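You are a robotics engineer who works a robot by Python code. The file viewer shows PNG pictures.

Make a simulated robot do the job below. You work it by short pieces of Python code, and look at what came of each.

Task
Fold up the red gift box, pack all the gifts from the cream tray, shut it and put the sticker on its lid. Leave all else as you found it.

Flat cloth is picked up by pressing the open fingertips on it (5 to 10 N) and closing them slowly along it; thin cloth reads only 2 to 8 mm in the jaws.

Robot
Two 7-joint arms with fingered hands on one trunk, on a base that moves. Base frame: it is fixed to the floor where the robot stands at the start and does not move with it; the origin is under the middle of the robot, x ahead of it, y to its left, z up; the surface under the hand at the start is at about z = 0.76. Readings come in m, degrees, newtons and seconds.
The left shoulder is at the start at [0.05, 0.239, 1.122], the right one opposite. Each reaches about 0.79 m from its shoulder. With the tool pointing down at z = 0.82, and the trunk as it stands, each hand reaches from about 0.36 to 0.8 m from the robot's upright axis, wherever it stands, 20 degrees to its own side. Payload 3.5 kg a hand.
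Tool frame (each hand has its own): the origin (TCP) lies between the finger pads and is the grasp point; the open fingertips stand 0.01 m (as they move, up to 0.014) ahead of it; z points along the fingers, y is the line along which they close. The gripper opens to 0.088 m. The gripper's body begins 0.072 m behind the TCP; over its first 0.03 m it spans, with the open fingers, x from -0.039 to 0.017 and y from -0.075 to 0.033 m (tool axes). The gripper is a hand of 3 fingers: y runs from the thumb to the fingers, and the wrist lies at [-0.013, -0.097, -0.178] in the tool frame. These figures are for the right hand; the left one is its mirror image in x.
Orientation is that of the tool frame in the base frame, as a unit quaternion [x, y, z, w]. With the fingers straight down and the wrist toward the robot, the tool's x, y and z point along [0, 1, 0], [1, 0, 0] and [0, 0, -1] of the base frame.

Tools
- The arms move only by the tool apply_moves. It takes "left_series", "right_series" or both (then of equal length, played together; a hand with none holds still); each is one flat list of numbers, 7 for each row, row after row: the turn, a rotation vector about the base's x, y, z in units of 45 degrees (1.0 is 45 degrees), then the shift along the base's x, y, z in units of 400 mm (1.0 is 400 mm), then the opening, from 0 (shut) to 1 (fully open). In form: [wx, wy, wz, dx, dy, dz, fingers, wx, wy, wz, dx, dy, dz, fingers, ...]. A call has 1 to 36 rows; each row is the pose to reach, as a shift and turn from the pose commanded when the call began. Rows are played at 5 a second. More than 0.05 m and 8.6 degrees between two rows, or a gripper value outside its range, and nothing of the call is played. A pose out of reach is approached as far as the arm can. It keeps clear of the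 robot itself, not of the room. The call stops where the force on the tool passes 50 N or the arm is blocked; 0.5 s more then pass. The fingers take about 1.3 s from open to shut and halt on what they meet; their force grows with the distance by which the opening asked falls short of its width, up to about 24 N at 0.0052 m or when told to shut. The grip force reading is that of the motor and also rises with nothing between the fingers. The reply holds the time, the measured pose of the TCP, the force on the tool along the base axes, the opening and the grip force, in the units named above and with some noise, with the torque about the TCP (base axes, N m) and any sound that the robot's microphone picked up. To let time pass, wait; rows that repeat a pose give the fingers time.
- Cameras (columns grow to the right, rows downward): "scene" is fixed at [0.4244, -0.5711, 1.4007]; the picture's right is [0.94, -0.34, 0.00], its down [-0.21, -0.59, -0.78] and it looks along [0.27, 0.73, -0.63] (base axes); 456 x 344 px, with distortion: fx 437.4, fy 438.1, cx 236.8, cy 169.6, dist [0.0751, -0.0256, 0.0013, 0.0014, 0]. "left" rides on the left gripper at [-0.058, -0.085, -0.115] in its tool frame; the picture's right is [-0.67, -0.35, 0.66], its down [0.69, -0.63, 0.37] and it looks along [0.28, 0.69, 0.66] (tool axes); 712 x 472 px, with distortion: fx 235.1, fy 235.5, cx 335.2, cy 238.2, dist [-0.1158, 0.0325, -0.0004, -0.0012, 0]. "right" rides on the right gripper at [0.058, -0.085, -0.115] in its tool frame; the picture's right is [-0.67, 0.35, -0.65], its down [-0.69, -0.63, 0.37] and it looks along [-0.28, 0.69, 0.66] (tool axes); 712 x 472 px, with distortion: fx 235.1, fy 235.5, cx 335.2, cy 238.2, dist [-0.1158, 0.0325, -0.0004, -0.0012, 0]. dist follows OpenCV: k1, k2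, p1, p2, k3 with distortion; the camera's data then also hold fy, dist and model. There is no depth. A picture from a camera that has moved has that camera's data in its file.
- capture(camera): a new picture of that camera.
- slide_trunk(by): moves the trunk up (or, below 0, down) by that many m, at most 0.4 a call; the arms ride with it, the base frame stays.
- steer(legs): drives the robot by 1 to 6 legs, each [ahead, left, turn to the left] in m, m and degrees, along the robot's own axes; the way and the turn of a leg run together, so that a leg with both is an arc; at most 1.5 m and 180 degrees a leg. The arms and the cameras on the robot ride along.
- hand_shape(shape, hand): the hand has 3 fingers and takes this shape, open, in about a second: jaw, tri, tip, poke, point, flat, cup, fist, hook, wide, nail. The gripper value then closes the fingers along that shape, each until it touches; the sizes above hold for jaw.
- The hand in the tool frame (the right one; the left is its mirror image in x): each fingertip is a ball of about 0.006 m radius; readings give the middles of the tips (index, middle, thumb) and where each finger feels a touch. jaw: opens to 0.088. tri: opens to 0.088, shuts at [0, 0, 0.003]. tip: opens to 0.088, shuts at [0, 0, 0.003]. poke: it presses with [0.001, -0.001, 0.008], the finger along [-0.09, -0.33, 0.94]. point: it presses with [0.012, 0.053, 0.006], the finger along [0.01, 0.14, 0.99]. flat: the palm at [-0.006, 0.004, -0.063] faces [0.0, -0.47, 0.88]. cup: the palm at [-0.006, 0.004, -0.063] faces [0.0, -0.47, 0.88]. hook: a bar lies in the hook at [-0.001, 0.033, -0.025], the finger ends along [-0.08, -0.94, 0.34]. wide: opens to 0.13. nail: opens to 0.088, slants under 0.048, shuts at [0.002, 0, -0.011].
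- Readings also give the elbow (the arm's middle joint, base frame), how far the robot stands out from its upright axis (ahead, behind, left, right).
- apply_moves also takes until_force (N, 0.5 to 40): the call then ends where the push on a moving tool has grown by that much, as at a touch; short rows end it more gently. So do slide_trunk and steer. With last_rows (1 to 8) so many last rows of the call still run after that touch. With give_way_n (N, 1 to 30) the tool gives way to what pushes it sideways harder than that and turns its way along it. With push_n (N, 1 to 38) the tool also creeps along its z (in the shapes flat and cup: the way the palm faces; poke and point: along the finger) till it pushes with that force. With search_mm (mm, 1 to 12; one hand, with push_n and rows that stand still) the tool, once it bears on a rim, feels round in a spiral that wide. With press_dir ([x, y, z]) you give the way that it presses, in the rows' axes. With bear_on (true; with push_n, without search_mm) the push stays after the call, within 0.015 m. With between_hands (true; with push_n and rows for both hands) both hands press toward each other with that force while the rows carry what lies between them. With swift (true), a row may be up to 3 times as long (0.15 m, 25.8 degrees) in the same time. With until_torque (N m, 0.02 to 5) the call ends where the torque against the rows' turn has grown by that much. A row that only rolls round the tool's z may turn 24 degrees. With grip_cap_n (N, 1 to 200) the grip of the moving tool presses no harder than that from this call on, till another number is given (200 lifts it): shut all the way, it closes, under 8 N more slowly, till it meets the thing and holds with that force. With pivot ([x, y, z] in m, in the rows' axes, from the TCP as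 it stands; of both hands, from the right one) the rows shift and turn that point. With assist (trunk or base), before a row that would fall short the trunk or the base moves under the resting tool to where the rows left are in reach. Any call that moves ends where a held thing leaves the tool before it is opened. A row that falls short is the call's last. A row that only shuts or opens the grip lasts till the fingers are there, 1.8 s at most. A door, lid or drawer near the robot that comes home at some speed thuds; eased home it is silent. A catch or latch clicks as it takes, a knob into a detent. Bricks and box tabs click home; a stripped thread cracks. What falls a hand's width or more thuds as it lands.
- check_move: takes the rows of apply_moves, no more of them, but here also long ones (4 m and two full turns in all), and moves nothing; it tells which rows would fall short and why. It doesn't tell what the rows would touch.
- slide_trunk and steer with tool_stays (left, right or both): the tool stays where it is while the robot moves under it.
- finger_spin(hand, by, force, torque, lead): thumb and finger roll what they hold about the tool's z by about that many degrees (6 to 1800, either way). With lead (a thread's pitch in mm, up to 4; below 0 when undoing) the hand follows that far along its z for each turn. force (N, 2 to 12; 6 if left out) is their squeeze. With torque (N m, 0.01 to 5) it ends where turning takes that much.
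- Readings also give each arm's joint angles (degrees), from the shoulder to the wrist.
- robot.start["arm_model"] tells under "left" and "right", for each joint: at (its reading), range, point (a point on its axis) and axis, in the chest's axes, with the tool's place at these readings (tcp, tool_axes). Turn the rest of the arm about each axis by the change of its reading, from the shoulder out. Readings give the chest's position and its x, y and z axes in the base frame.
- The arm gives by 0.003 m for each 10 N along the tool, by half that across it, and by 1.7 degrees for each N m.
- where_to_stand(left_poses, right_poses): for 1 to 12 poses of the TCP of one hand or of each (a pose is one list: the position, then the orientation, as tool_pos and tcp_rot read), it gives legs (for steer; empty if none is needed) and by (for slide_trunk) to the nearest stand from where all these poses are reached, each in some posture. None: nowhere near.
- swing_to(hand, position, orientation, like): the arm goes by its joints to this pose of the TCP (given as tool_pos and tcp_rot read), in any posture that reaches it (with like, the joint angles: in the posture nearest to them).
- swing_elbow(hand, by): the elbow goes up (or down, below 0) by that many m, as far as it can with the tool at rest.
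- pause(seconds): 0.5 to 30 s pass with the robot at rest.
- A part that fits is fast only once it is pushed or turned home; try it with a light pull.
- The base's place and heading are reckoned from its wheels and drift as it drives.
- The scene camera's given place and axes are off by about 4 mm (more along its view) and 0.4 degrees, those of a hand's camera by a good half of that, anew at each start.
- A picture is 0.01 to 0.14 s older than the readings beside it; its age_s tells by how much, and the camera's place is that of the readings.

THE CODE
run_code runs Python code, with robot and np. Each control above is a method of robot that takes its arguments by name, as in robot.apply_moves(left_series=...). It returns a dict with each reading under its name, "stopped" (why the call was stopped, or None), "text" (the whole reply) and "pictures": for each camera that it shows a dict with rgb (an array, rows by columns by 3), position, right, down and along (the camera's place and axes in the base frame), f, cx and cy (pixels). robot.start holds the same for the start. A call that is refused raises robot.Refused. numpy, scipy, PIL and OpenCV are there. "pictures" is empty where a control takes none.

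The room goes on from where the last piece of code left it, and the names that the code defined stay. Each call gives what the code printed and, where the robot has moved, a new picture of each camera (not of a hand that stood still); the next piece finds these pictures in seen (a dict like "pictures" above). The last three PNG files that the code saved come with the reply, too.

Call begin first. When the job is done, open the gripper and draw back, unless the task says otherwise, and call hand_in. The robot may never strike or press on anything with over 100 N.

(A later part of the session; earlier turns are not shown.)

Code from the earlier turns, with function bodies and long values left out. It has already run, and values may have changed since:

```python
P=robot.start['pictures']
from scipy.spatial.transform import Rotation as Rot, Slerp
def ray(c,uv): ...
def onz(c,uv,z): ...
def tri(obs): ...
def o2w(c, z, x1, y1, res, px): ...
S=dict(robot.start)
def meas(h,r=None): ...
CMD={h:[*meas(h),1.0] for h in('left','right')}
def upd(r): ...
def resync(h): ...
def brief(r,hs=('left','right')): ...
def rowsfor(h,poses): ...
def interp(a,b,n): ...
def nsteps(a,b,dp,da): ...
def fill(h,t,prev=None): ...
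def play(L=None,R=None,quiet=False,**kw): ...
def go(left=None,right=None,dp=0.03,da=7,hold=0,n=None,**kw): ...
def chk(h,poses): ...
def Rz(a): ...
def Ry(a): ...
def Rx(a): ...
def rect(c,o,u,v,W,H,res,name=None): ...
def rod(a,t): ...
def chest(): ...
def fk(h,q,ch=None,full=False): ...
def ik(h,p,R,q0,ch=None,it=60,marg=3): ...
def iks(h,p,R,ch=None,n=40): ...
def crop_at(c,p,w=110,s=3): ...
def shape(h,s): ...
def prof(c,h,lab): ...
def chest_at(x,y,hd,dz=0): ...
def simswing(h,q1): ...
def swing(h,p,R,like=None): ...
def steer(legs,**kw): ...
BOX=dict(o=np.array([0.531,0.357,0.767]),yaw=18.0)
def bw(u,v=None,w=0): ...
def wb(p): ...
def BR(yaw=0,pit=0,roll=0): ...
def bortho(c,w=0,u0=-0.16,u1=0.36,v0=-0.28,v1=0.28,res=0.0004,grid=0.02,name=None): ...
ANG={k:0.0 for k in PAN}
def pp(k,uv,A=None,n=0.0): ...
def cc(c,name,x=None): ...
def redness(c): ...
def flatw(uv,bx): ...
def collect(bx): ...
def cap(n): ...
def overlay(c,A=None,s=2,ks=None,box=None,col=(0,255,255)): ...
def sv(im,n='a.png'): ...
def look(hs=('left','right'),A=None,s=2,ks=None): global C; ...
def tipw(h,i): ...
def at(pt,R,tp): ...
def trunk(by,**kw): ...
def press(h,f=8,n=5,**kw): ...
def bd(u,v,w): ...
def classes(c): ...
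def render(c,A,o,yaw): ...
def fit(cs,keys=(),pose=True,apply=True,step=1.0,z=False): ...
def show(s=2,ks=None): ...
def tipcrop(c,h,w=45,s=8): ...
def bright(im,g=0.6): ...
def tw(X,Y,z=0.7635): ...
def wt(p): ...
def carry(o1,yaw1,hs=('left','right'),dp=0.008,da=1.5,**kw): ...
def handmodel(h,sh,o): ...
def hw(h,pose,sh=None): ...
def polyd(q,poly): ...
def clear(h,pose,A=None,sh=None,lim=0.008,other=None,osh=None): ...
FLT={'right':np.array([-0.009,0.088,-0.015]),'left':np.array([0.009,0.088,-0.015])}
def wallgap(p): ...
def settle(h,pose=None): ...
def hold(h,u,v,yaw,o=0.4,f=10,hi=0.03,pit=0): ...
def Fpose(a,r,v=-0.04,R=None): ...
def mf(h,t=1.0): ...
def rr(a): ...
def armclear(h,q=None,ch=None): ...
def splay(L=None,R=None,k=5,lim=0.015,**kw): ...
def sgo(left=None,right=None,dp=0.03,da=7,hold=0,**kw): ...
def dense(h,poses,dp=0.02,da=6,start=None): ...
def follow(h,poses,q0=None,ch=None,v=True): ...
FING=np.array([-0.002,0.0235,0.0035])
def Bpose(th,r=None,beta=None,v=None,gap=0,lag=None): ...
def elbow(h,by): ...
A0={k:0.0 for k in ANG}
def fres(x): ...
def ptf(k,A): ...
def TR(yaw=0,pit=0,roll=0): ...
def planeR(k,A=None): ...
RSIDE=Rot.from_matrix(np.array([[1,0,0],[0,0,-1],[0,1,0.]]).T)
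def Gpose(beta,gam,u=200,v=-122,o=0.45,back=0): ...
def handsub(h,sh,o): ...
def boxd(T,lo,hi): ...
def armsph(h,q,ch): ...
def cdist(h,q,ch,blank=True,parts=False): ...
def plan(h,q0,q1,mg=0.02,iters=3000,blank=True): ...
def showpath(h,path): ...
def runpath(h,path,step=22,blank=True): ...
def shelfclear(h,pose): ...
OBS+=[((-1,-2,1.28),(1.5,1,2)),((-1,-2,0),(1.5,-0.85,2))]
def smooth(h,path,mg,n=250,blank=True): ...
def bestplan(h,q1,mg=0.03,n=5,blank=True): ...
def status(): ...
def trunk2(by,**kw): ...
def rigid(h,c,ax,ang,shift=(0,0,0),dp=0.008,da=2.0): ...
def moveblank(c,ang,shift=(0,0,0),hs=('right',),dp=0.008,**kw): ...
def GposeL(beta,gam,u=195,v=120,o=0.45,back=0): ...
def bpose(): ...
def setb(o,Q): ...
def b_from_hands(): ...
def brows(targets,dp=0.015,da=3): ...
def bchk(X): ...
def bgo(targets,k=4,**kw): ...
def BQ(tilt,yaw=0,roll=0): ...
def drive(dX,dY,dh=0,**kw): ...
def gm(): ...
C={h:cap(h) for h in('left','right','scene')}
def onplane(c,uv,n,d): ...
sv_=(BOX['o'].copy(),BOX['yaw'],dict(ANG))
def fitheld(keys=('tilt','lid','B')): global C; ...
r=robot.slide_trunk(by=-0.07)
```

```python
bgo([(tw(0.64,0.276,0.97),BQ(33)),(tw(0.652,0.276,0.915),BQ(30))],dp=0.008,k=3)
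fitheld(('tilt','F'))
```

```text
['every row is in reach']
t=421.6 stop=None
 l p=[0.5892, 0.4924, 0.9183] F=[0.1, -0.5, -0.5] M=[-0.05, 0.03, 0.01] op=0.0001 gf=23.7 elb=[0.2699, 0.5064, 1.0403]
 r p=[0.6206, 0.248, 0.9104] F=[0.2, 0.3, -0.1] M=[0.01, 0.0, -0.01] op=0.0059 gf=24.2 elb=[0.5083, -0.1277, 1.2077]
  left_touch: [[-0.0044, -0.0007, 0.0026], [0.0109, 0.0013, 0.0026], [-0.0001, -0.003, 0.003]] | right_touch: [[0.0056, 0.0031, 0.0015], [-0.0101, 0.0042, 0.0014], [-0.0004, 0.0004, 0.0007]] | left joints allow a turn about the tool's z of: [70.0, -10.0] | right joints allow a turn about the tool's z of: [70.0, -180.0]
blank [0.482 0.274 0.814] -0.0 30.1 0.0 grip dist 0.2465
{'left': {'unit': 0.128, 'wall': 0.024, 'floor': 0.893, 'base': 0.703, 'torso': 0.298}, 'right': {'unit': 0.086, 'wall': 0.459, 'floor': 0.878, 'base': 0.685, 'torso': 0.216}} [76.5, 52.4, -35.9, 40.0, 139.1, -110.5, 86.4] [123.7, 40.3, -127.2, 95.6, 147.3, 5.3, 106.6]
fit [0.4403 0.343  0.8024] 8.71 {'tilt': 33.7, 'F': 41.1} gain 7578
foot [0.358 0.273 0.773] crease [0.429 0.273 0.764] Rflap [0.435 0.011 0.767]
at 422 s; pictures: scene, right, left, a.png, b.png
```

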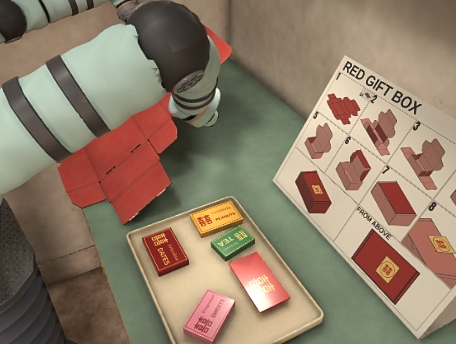

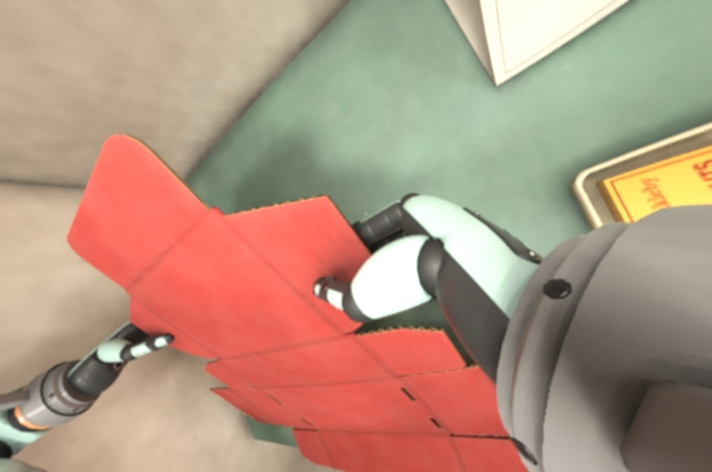

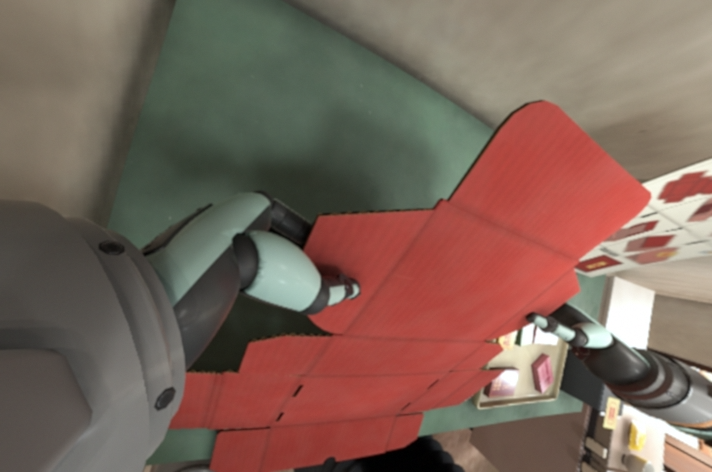

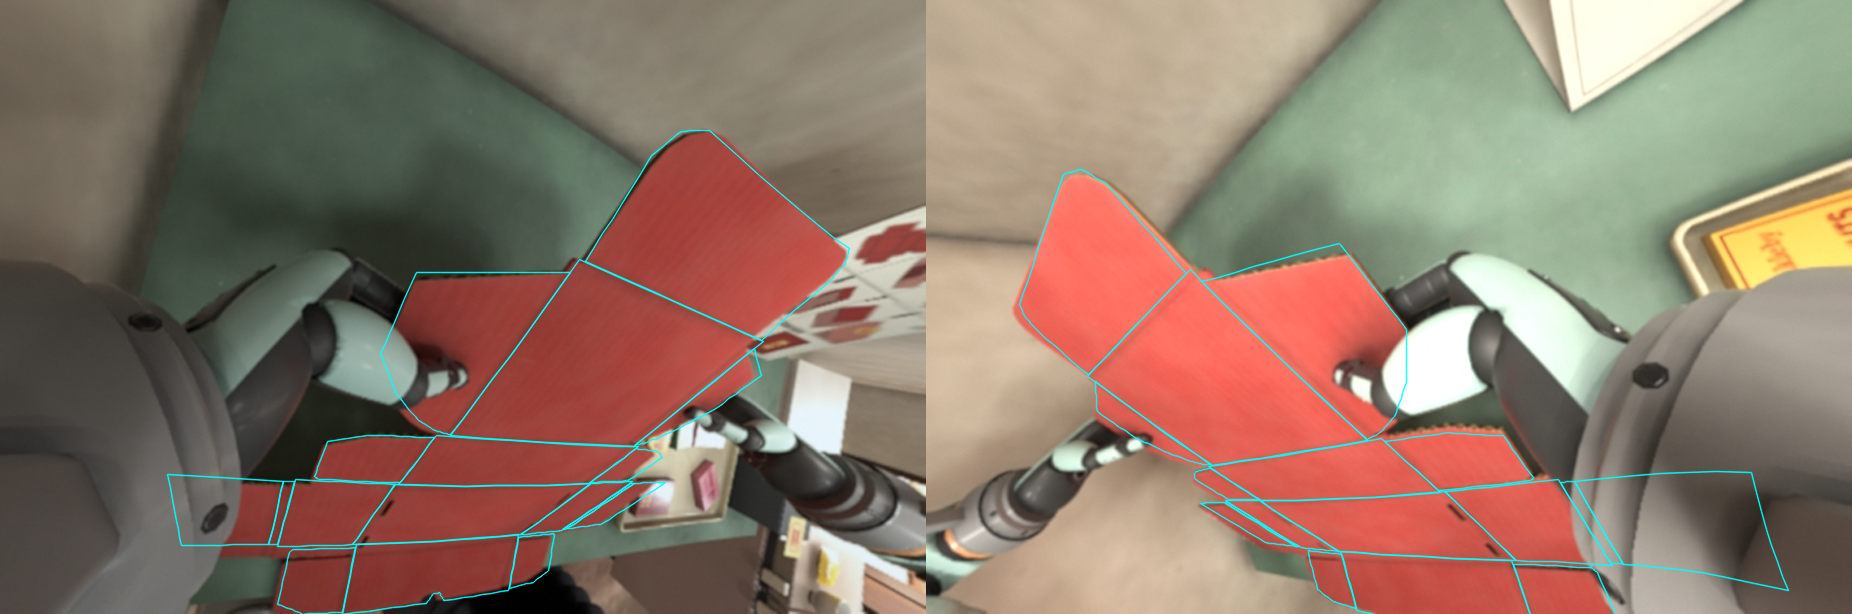

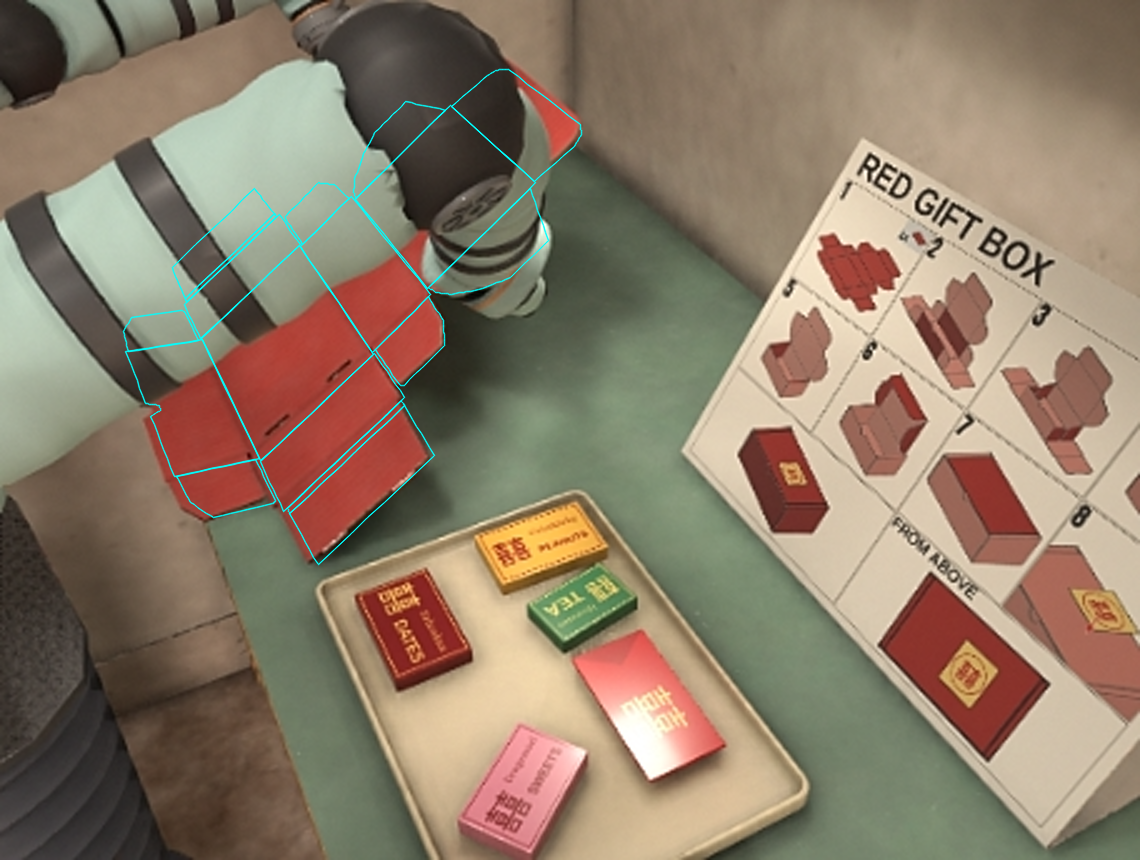

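```python
bgo([(tw(0.657,0.276,0.905),BQ(30))],dp=0.005)
ANG.update(tilt=32,F=33,B=0,lid=0,T=0,DL=0,DR=0); BOX['o']=tw(0.486,0.274,0.80); BOX['yaw']=8.7; ANG['roll']=0
C={h:cap(h) for h in('left','right','scene')}; fit(list(C.values()),['tilt','F','lid'],z=True)
pl=planeR('DL'); p0,Q0,_=CMD['left']
def lout(du,dv,dn,g,o=0.55): return (p0+pl.apply([du,dv,dn]),pl*Rx(g)*pl.inv()*Q0,o)
W_=[lout(0,0,0,0),lout(-0.012,0.018,0,8),lout(-0.028,0.040,0.002,20),lout(-0.030,0.046,0.02,30),lout(-0.04,0.04,0.06,40)]
for w in dense('left',W_,dp=0.012): print(wt(w[0]).round(3),clear('left',w,lim=0.007))
chk('left',W_);
```

```text
['every row is in reach']
t=423.3 stop=None
 l p=[0.5886, 0.4945, 0.9109] F=[-0.5, -1.1, -0.2] M=[-0.08, 0.07, -0.03] op=0.0001 gf=24.4 elb=[0.2768, 0.5053, 1.0364]
 r p=[0.6242, 0.2477, 0.9017] F=[0.2, 0.0, -0.5] M=[0.02, -0.01, 0.03] op=0.0059 gf=23.7 elb=[0.5095, -0.13, 1.1931]
  left_touch: [[-0.0053, -0.0002, 0.0019], [0.0098, 0.0004, 0.002], [-0.0002, -0.0033, 0.0029]] | right_touch: [[0.0048, 0.0031, 0.0029], [-0.0099, 0.0038, 0.001], [0.0011, 0.0004, 0.0006]] | left joints allow a turn about the tool's z of: [60.0, -10.0] | right joints allow a turn about the tool's z of: [70.0, -170.0]
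blank [0.484 0.274 0.806] 0.1 29.9 -0.1 grip dist 0.2495
{'left': {'unit': 0.118, 'wall': 0.023, 'floor': 0.883, 'base': 0.7, 'torso': 0.296}, 'right': {'unit': 0.082, 'wall': 0.459, 'floor': 0.868, 'base': 0.678, 'torso': 0.22}} [76.8, 51.1, -36.0, 37.3, 138.4, -110.5, 84.7] [121.8, 39.8, -126.5, 94.1, 146.7, 5.0, 106.3]
fit [0.436  0.341  0.8016] 9.4 {'tilt': 29.7, 'F': 35.6, 'lid': 4.1} gain 3085
[0.656 0.401 0.911] {'WALL': 17}
[0.651 0.41  0.908] {'WALL': 17}
[0.646 0.419 0.904] {'WALL': 19}
[0.641 0.426 0.902] {}
[0.636 0.433 0.899] {}
[0.631 0.441 0.897] {}
[0.625 0.443 0.904] {}
[0.619 0.446 0.911] {}
[0.612 0.445 0.918] {}
[0.604 0.443 0.925] {}
[0.596 0.442 0.932] {}
[0.589 0.44  0.939] {}
every row is in reach
left fingertips at the last pose, as now bent (base frame): [[0.524, 0.524, 0.935], [0.51, 0.525, 0.93], [0.517, 0.516, 0.938]]
at 423 s; pictures: scene, right, left
```

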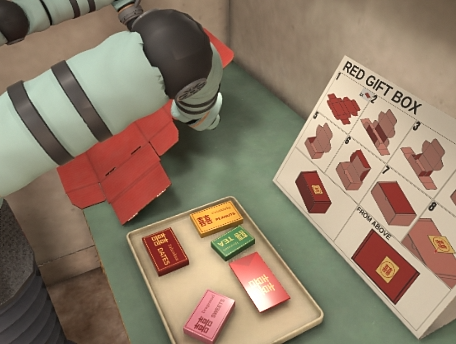

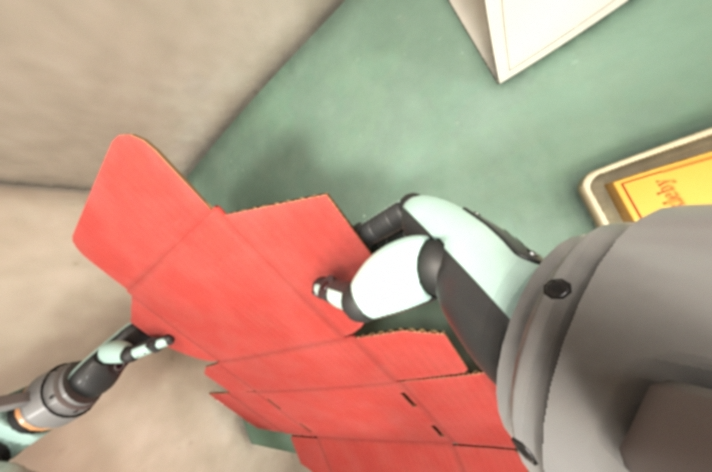

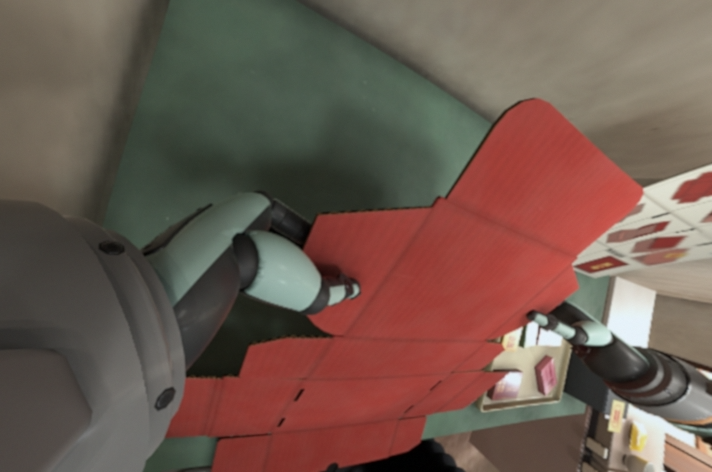

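```python
go(left=(None,None,0.55),n=5,hold=2)
C={h:cap(h) for h in('left','right','scene')}; o0=BOX['o'].copy(); fit(list(C.values()),['tilt','lid'],z=True,step=0.5)
assert np.linalg.norm(BOX['o']-o0)<0.008
splay(L=dense('left',W_[1:],dp=0.008),k=4); status()
C={h:cap(h) for h in('left','right','scene')}; fit(list(C.values()),['tilt','lid'],z=True,step=0.5); sv(np.hstack([overlay(C[h],s=1.3) for h in ('left','right')]))
```

```text
t=427.0 stop=None
 l p=[0.5888, 0.4946, 0.9109] F=[-0.1, 0.0, 0.6] M=[0.02, 0.0, 0.0] op=0.0462 gf=0.1 elb=[0.2768, 0.5053, 1.0364]
  right_touch: [[0.0055, 0.0025, 0.0014], [-0.0091, 0.003, 0.0001], [-0.0008, 0.0, 0.0014]] | left joints allow a turn about the tool's z of: [60.0, -10.0]
fit [0.4367 0.3445 0.7982] 8.8 {'tilt': 29.9, 'lid': 3.4} gain 4206
t=432.7 stop=None
 l p=[0.5184, 0.5228, 0.9369] F=[0.6, -0.1, -0.3] M=[0.02, 0.0, -0.02] op=0.0462 gf=0.1 elb=[0.1636, 0.5656, 1.0883]
  right_touch: [[0.0036, 0.0025, 0.0015], [-0.01, 0.0036, 0.0011], [-0.0006, 0.0003, 0.0009]] | left joints allow a turn about the tool's z of: [150.0, -60.0]
{'left': (0.263, 0.025)}
left [0.591 0.439 0.937] [ 71.  78. -45.  92. 113. -99. 128.] {'unit': 0.147, 'wall': 0.015, 'floor': 0.912, 'base': 0.725, 'torso': 0.326, 'blank': 0.014}
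right [0.654 0.152 0.902] [ 122.   40. -126.   94.  147.    5.  106.] {'unit': 0.082, 'wall': 0.461, 'floor': 0.867, 'base': 0.678, 'torso': 0.222, 'blank': -0.009}
fit [0.4373 0.3424 0.7963] 8.6 {'tilt': 30.2, 'lid': 3.2} gain 2470
at 433 s; pictures: scene, left, a.png
```

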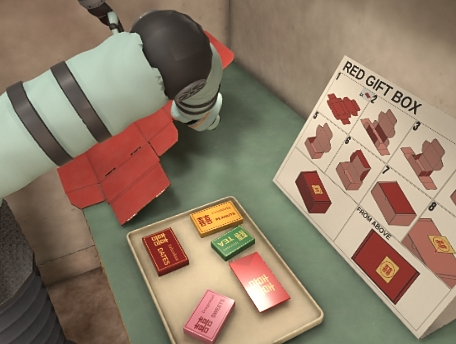

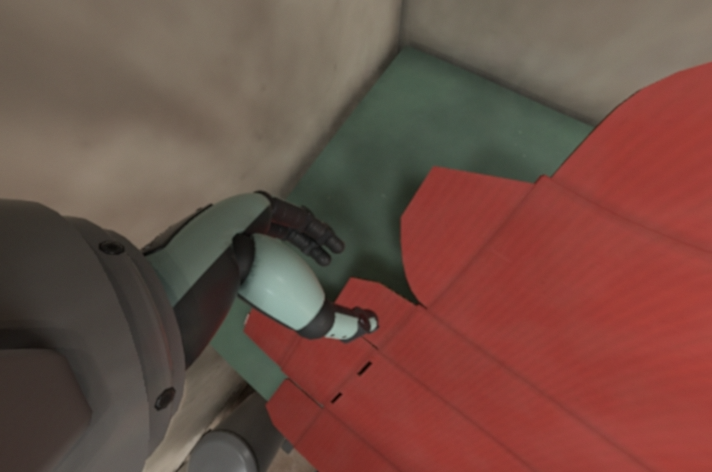

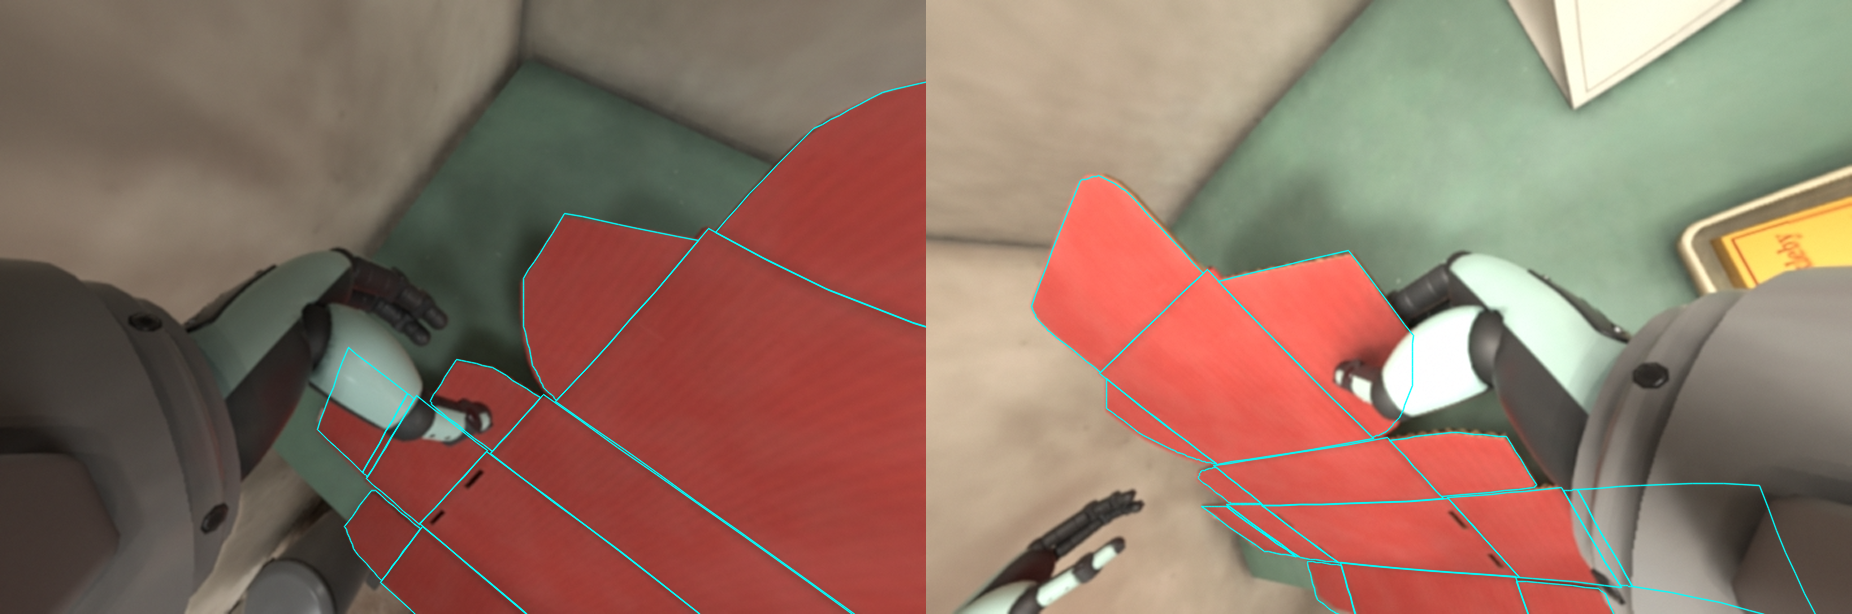

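```python
resync('right')
cr=bw(pp('base',(-69,0),None,-3)); print(wt(cr))
moveblank(cr,-17,hs=('right',),dp=0.008); status()
drive(-0.02,-0.04,8,tool_stays='right'); status(); brief(S,['right'])
C={h:cap(h) for h in('left','right','scene')}; fit(list(C.values()),['tilt','lid'],z=True,step=0.5); sv(np.hstack([overlay(C[h],s=1.3) for h in ('left','right')])); print(wt(bw(pp('base',(-69,0)))))
```

```text
[0.42540147 0.27319257 0.75898111]
to {'right': array([0.686, 0.152, 0.829])}
t=435.2 stop=None
 r p=[0.6547, 0.2521, 0.8279] F=[0.3, -0.4, -0.3] M=[0.01, -0.03, -0.03] op=0.0066 gf=24.4 elb=[0.5311, -0.1432, 1.0695]
  right_touch: [[0.004, 0.0026, 0.0017], [-0.0104, 0.0025, 0.0005], [-0.0002, -0.0001, 0.0007]] | right joints allow a turn about the tool's z of: [40.0, -130.0]
left [0.59  0.439 0.937] [ 71.  78. -45.  92. 113. -99. 128.] {'unit': 0.148, 'wall': 0.013, 'floor': 0.913, 'base': 0.726, 'torso': 0.328, 'blank': 0.081}
right [0.685 0.151 0.828] [ 95.  38. -98.  71. 141. -29. 118.] {'unit': 0.021, 'wall': 0.458, 'floor': 0.794, 'base': 0.631, 'torso': 0.258, 'blank': -0.009}
None robot [ 0.044 -0.03 ] 17.4 []
left [0.506 0.469 0.937] [ 71.  78. -45.  92. 113. -99. 128.] {'unit': 0.147, 'wall': 0.033, 'floor': 0.912, 'base': 0.726, 'torso': 0.328, 'blank': 0.108}
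right [0.686 0.152 0.827] [ 94.  43. -98.  70. 138. -28. 122.] {'unit': 0.018, 'wall': 0.459, 'floor': 0.793, 'base': 0.646, 'torso': 0.27, 'blank': -0.009}
t=438.1 stop=None
 r p=[0.6551, 0.2528, 0.8268] F=[-0.1, 0.8, -0.8] M=[-0.02, 0.02, -0.01] op=0.0056 gf=23.5 elb=[0.5387, -0.1517, 1.0701]
  right_touch: [[0.0037, 0.0028, 0.0015], [-0.0094, 0.0033, 0.0006], [-0.0003, -0.0009, 0.0014]]
fit [0.4456 0.3435 0.7795] 9.03 {'tilt': 13.2, 'lid': 2.9} gain 1095
[0.42477574 0.27253158 0.76379043]
at 438 s; pictures: scene, right, left, a.png
```

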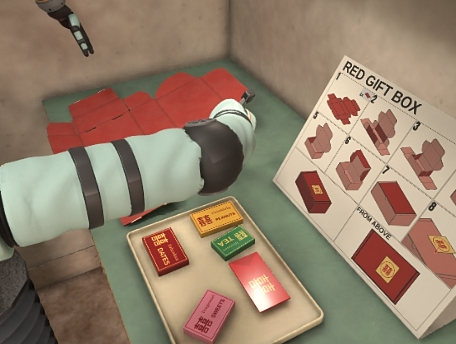

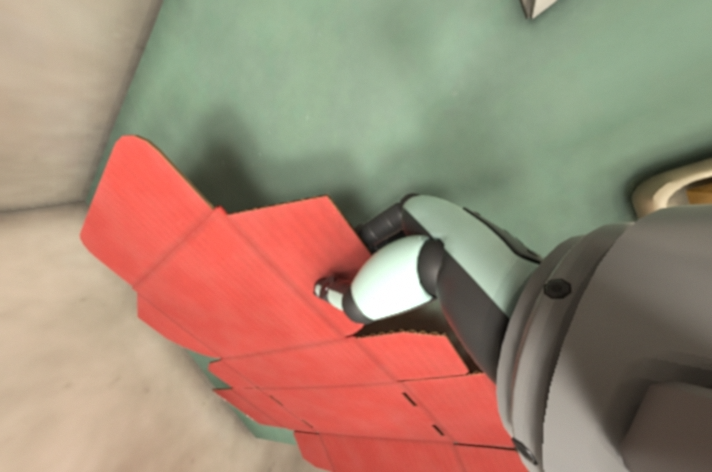

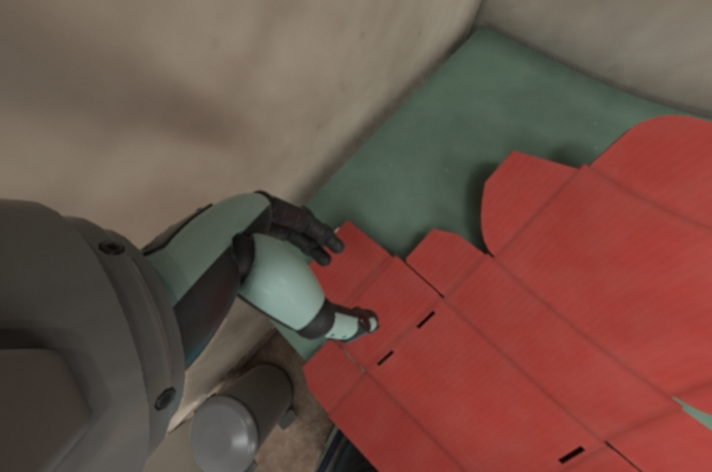

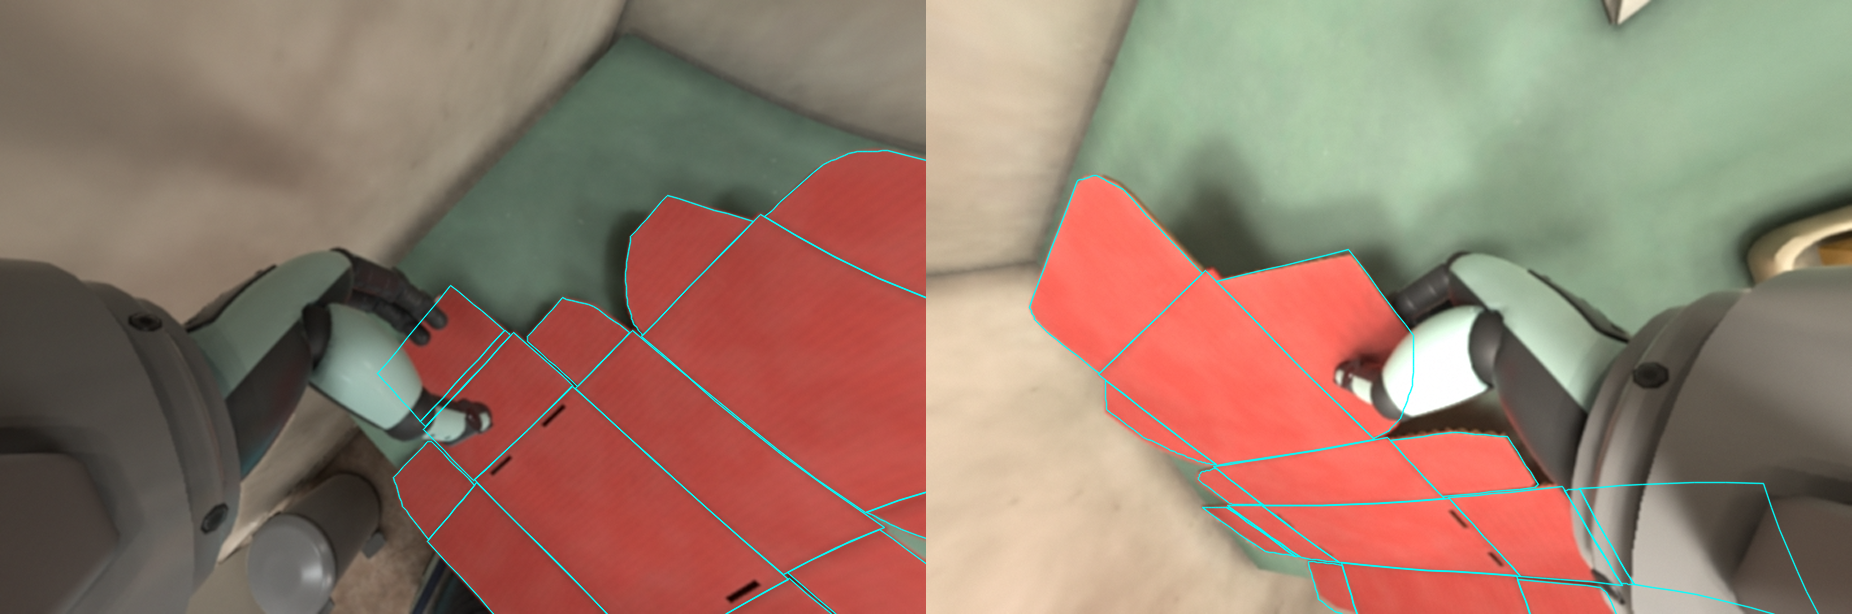

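```python
print('bin',wt(onz(C['left'],[[275,388]],0.0)[0]))
ztop=wt(bw(pp('base',(30,0))))[2]
BOX['o']=tw(0.496,0.2725,0.7635); ANG.update(tilt=0,roll=0,B=29,lid=0)
RL=BR(-15,8); PLh=(at(bw(0.030,-0.015,0.006),RL,FLT['left']),RL,1.0)
sgo(left=(tw(0.46,0.36,0.95),BR(-25,8)),k=4)
shape('left','flat')
sgo(left=(PLh[0]+[0,0,ztop-0.7635+0.02],RL),k=4); settle('left'); status()
print(wb(tipw('left',1)))
go(left=(PLh[0]+[0,0,-0.004],RL),dp=0.003,hold=2); brief(S,['right'])
press('left',12,n=7,press_dir=[0,0,-1]); print(wb(tipw('left',1)))
C={h:cap(h) for h in('left','right','scene')}; fit(list(C.values()),['B','lid','F']); sv(np.hstack([overlay(C[h],s=1.3) for h in ('left','right')])); print(wt(BOX['o']))
```

```text
bin [-0.16723195  0.43375121  0.        ]
t=443.4 stop=None
 l p=[0.4017, 0.4248, 0.9504] F=[-0.9, 0.1, -1.0] M=[0.01, -0.02, 0.03] op=0.0464 gf=0.2 elb=[0.0718, 0.5311, 1.0491]
  right_touch: [[0.0045, 0.0035, 0.002], [-0.0091, 0.0032, 0.0008], [0.0003, -0.0007, 0.0009]] | left joints allow a turn about the tool's z of: [70.0, -140.0]
{'left': (0.28, 0.045)}
t=446.5 stop=None
 l p=[0.3899, 0.3328, 0.8093] F=[0.3, -0.3, -0.3] M=[-0.01, 0.0, -0.02] op=0.0805 gf=0.0 elb=[0.0823, 0.505, 0.9634]
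  right_touch: [[0.0044, 0.0029, 0.0019], [-0.0089, 0.0029, 0.0014], [-0.0002, 0.0001, 0.0009]] | left joints allow a turn about the tool's z of: [120.0, -70.0]
{'left': (0.139, 0.072)}
left [0.439 0.272 0.809] [ 50.  60. -40. 124.  81. -90.  60.] {'unit': 0.042, 'wall': 0.062, 'floor': 0.807, 'base': 0.589, 'torso': 0.222, 'blank': 0.013}
right [0.687 0.151 0.829] [ 94.  43. -98.  70. 139. -28. 122.] {'unit': 0.017, 'wall': 0.461, 'floor': 0.792, 'base': 0.645, 'torso': 0.272, 'blank': -0.001}
[ 0.03285285 -0.01506301  0.04839099]
t=451.5 stop=None
 l p=[0.3952, 0.3345, 0.7648] F=[2.6, 0.4, 6.7] M=[-0.02, -0.64, 0.0] op=0.0805 gf=0.0 elb=[0.0739, 0.5001, 0.9366]
  left_touch: [-, [0.0085, 0.0916, -0.0147], -] | right_touch: [[0.003, 0.0024, 0.0021], [-0.0099, 0.0054, 0.0021], [-0.0013, -0.0009, 0.0005]] | left joints allow a turn about the tool's z of: [280.0, -60.0]
t=451.5 stop=None
 r p=[0.6551, 0.2534, 0.826] F=[-2.0, 0.4, -4.8] M=[0.0, -0.01, 0.0] op=0.0055 gf=23.8 elb=[0.5399, -0.1516, 1.0707]
  left_touch: [-, [0.0085, 0.0916, -0.0147], -] | right_touch: [[0.003, 0.0024, 0.0021], [-0.0099, 0.0054, 0.0021], [-0.0013, -0.0009, 0.0005]] | left joints allow a turn about the tool's z of: [280.0, -60.0]
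t=453.1 stop=None
 l p=[0.3964, 0.3342, 0.7613] F=[5.2, -0.5, 8.2] M=[-0.01, -0.85, 0.04] op=0.0805 gf=0.1 elb=[0.0708, 0.4964, 0.9329]
  left_touch: [-, [0.0086, 0.0897, -0.0136], -] | right_touch: [[0.0031, 0.0011, 0.0024], [-0.0095, 0.0053, 0.0014], [-0.0008, -0.0002, 0.0]] | left joints allow a turn about the tool's z of: [280.0, -60.0]
[ 0.03633823 -0.01594291  0.00416379]
fit [0.4505 0.345  0.7635] 9.56 {'B': 26.5, 'lid': 2.3, 'F': 26.2} gain 13556
[0.4970043  0.27372269 0.7635    ]
at 453 s; pictures: scene, left, a.png
```

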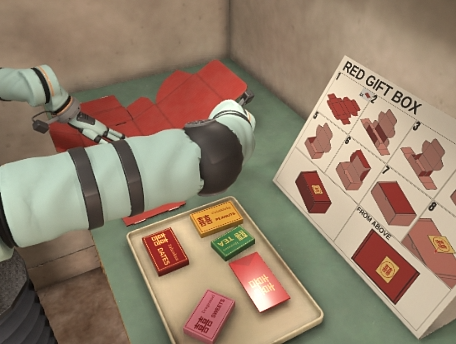

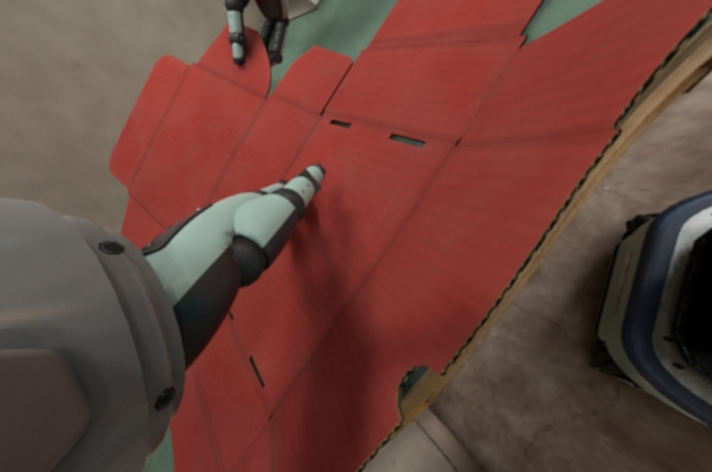

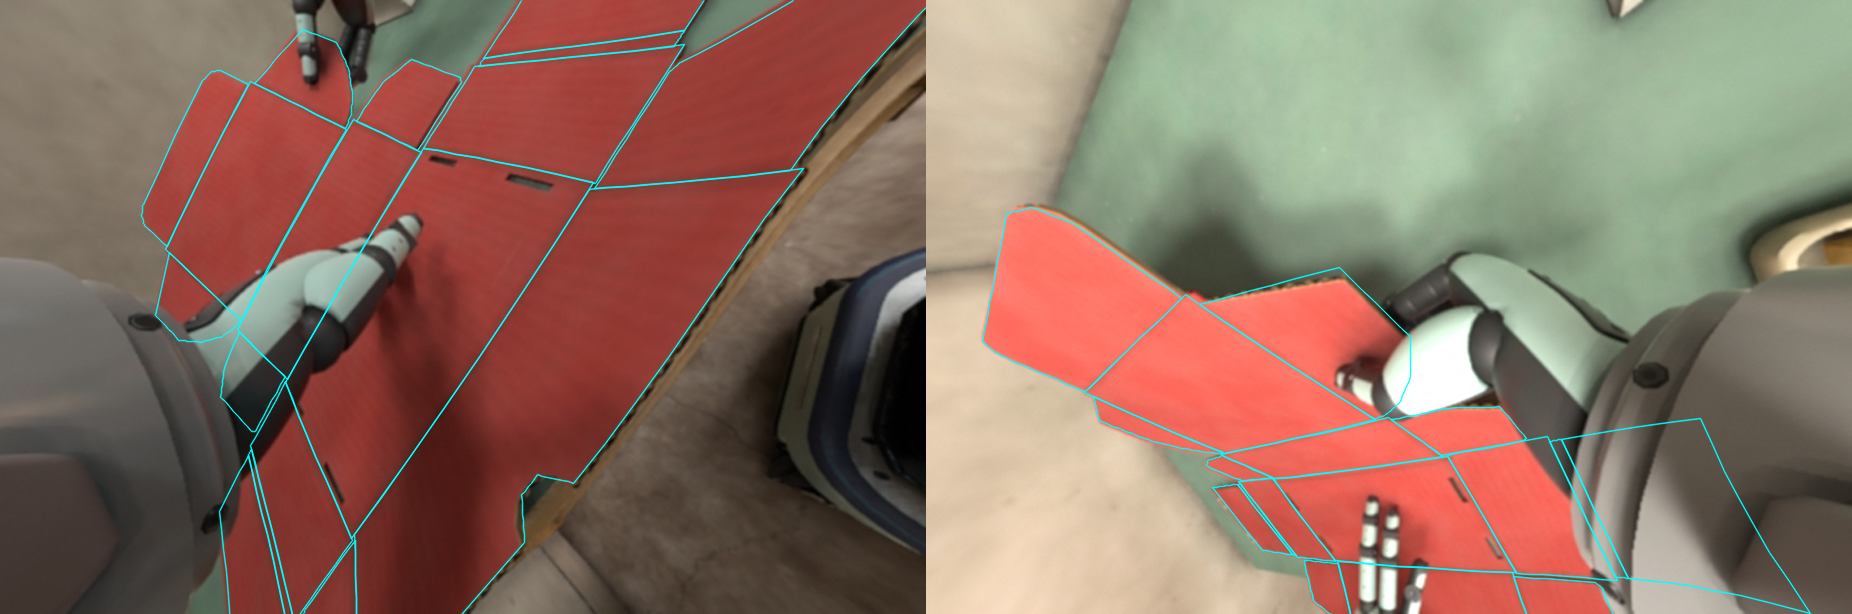

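```python
def Bpose(th,gap=0,o=0.4):
    r=np.interp(th,[27,60],[126,128]); beta=np.interp(th,[27,50,120],[7,12,30]); v=np.interp(th,[27,60,120],[-116,-113,-115]); lag=np.interp(th,[27,90,120],[4,3,10]); gam=np.interp(th,[27,60],[6,0])
    A=dict(A0,B=th); Q=Rz(BOX['yaw'])*Rot.from_matrix(ptf('B',dict(A0,B=th-lag))[0]); R=Q*Rz(beta)*Rx(-gam)*RSIDE
    return (at(bw(pp('B',(69+r,v),A,-9-gap)),R,FING),R,o)
p=Bpose(28); print(wb(p[0]),wb(CMD['right'][0]),np.degrees((p[1]*CMD['right'][1].inv()).magnitude()))
PLn=(*meas('left'),1)
for t in (28,45,60,90,110,125):
    p=Bpose(t); A=dict(A0,B=t,F=27); print(t,wb(p[0]).round(3),clear('right',p,A,other=PLn,lim=0.008),clear('left',PLn,dict(A,lid=6),lim=0.01))
chk('right',[Bpose(t) for t in (28,45,60,75,90,110,125)]);
```

```text
[ 0.17681498 -0.11674884  0.07375575] [ 0.18646513 -0.1248696   0.0633    ] 9.117204713068512
28 [ 0.177 -0.117  0.074] {'DR:index': 1, 'DR:middle': 0} {'base:index': 3, 'base:middle': -3, 'table:index': 6, 'table:middle': 0}
45 [ 0.151 -0.116  0.103] {'DR:index': 1, 'DR:middle': 0} {'base:index': 3, 'base:middle': -3, 'table:index': 6, 'table:middle': 0}
60 [ 0.123 -0.116  0.122] {'DR:index': 2, 'DR:middle': 1} {'base:index': 3, 'base:middle': -3, 'table:index': 6, 'table:middle': 0}
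90 [ 0.055 -0.116  0.132] {'DR:index': 2, 'DR:middle': 2} {'base:index': 3, 'base:middle': -3, 'table:index': 6, 'table:middle': 0}
110 [ 0.01  -0.117  0.122] {'DR:index': 3, 'DR:middle': 2} {'base:index': 3, 'base:middle': -3, 'table:index': 6, 'table:middle': 0}
125 [-0.02  -0.117  0.103] {'DR:index': 4, 'DR:middle': 2} {'base:index': 3, 'base:middle': -3, 'lid:flange': 6, 'T:flange': -3, 'T:wrist': -20, 'table:index': 6, 'table:middle': 0}
every row is in reach
right fingertips at the last pose, as now bent (base frame): [[0.454, 0.231, 0.872], [0.462, 0.226, 0.863], [0.448, 0.225, 0.865]]
at 453 s; pictures: scene
```

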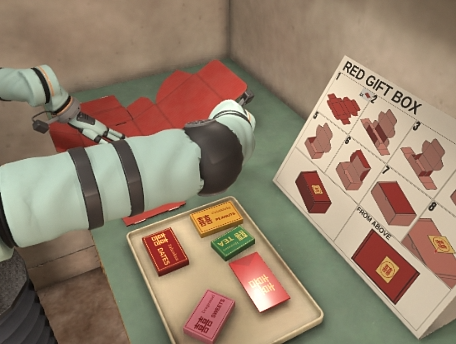

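```python
resync('right')
p=Bpose(28); p0=(CMD['right'][0]+CMD['right'][1].apply([0,-0.016,0]),CMD['right'][1],0.4)
go(right=p0,n=5,hold=1,quiet=True); go(right=p,n=4,quiet=True)
a0=28
for a1 in(45,65,90):
    splay(R=[Bpose(a) for a in np.linspace(a0,a1,int((a1-a0)/4)+2)[1:]],quiet=True); a0=a1
    print(a1,mf('right'),Rz(-BOX['yaw']).apply(S['left_wrist_force']).round(1),armclear('right'),S['right_joint angles'])
def snap(keys=(),hs=('left','right','scene'),s=1.3,**kw):
    global C
    C={h:cap(h) for h in hs}; fit(list(C.values()),keys,**kw); 
    ims=[overlay(C[h],s=s) for h in hs if h!='scene']; return np.hstack(ims)
ANG['B']=85; ANG['lid']=5; sv(snap(['B','lid','DR']))
splay(R=[Bpose(a) for a in np.linspace(90,62,8)[1:]],quiet=True); print(mf('right'),[l for l in S['text'].split('\n') if 'right_touch' in l])
ANG['B']=65; ANG['lid']=0; sv(snap(['B','lid','DR']),'b.png')
```

```text
45 [ 1.58 -0.27 -2.5 ] [-0.4  1.3 11.1] (0.085, 0.555) [114.0, 41.9, -127.4, 88.7, 120.9, 12.7, 116.7]
65 [ 1.69 -0.79 -0.6 ] [-2.6  0.1 12.6] (0.1, 0.557) [125.3, 36.1, -140.8, 101.5, 135.6, 37.4, 82.0]
90 [1.64 0.13 0.  ] [-2.8  0.6 12.3] (0.097, 0.554) [129.1, 30.7, -141.1, 116.8, 145.6, 69.0, 36.9]
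fit [0.4462 0.3456 0.7635] 8.74 {'B': 83.3, 'lid': 5.6, 'DR': 9.4} gain 13092
[-0.55 -0.32 -0.7 ] []
fit [0.4461 0.3449 0.7635] 8.8 {'B': 60.0, 'lid': 2.8, 'DR': 6.6} gain 7539
at 469 s; pictures: scene, right, a.png, b.png
```

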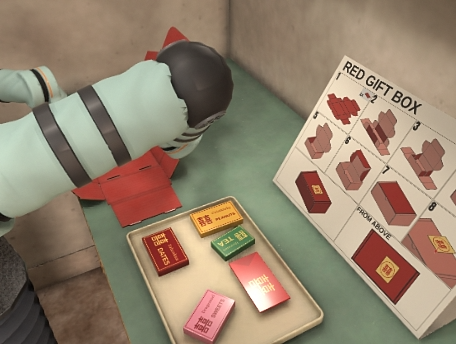

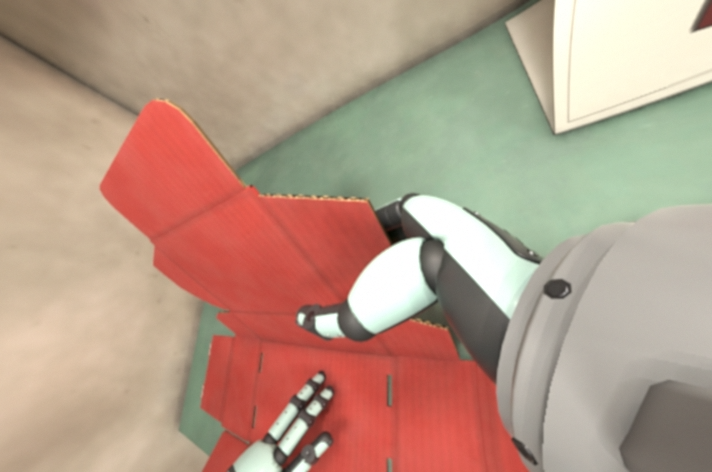

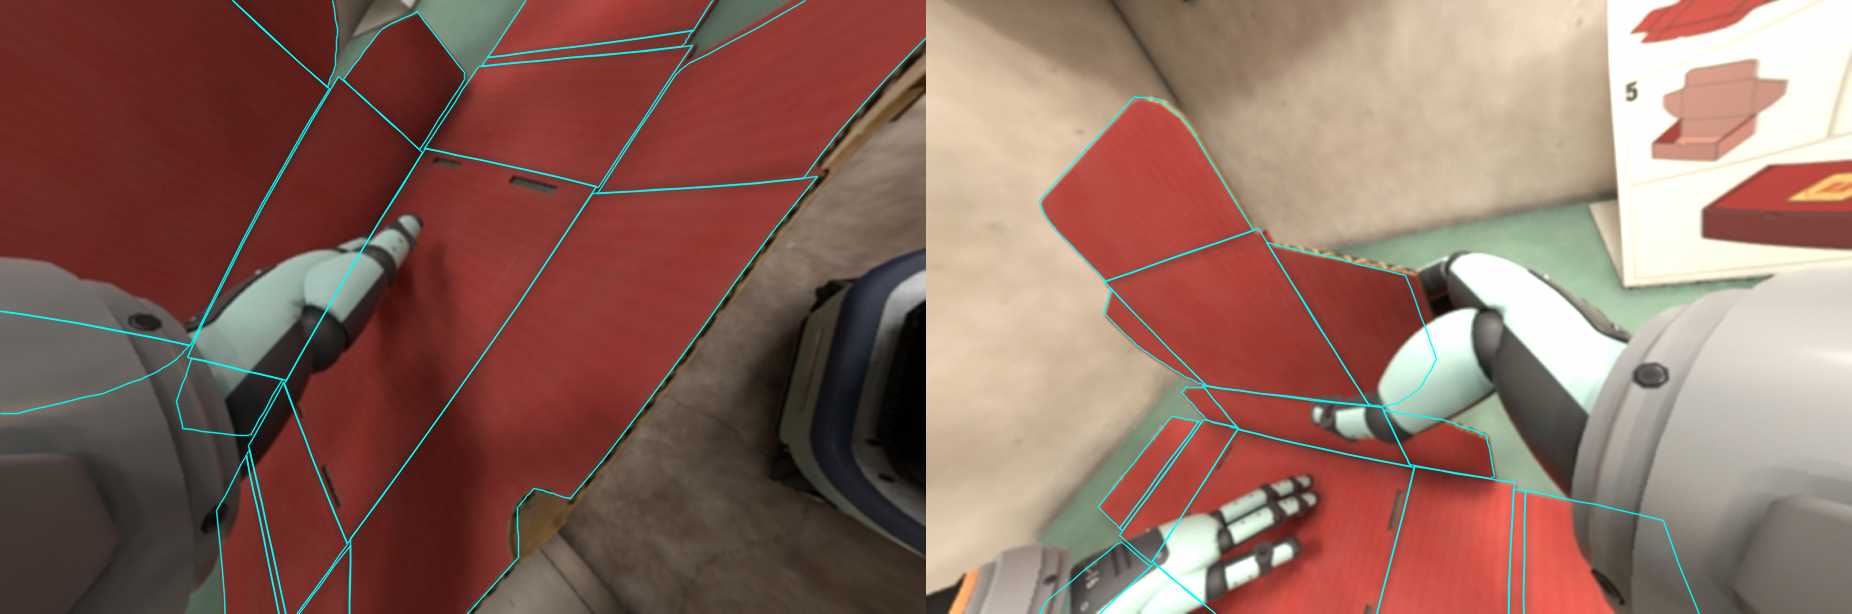

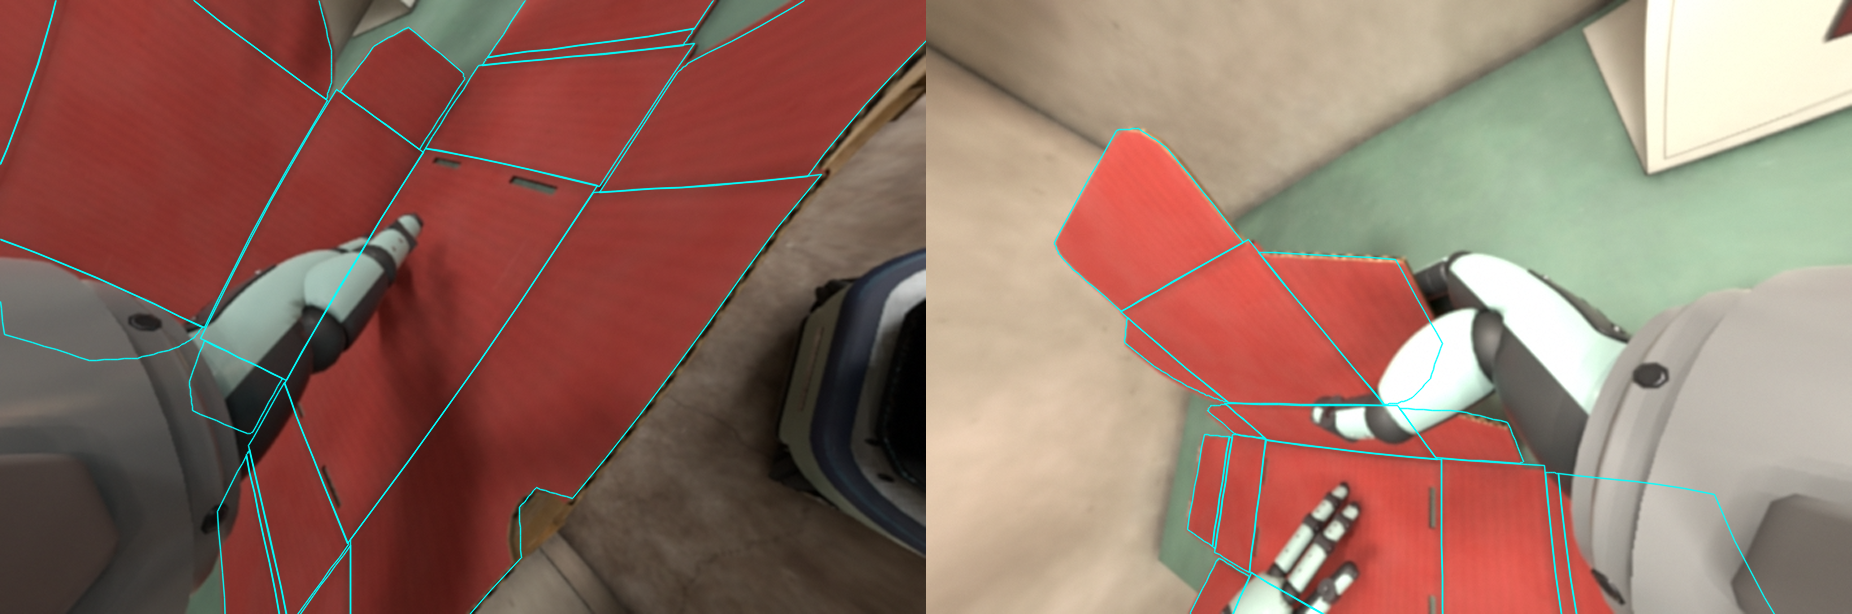

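```python
splay(R=[Bpose(a) for a in np.linspace(62,117,14)[1:]],quiet=True,k=4); print(mf('right',1.5),armclear('right'),S['right_joint angles'])
ANG['B']=110; ANG['lid']=6; sv(snap(['B','lid','DR']))
splay(R=[Bpose(a) for a in np.linspace(117,82,9)[1:]],quiet=True); print(mf('right'),[l for l in S['text'].split('\n') if 'right_touch' in l])
ANG['B']=87; ANG['lid']=3; sv(snap(['B','lid','DR']),'b.png')
```

```text
[1.82 0.02 0.1 ] (0.069, 0.548) [117.0, 28.2, -128.6, 125.4, 138.3, 103.6, -12.5]
fit [0.4473 0.3447 0.7635] 8.42 {'B': 111.2, 'lid': 5.6, 'DR': 6.3} gain 2019
[-0.07 -0.49  0.  ] []
fit [0.4467 0.3448 0.7635] 8.74 {'B': 79.9, 'lid': 1.6, 'DR': 4.8} gain 21976
at 479 s; pictures: scene, right, a.png, b.png
```

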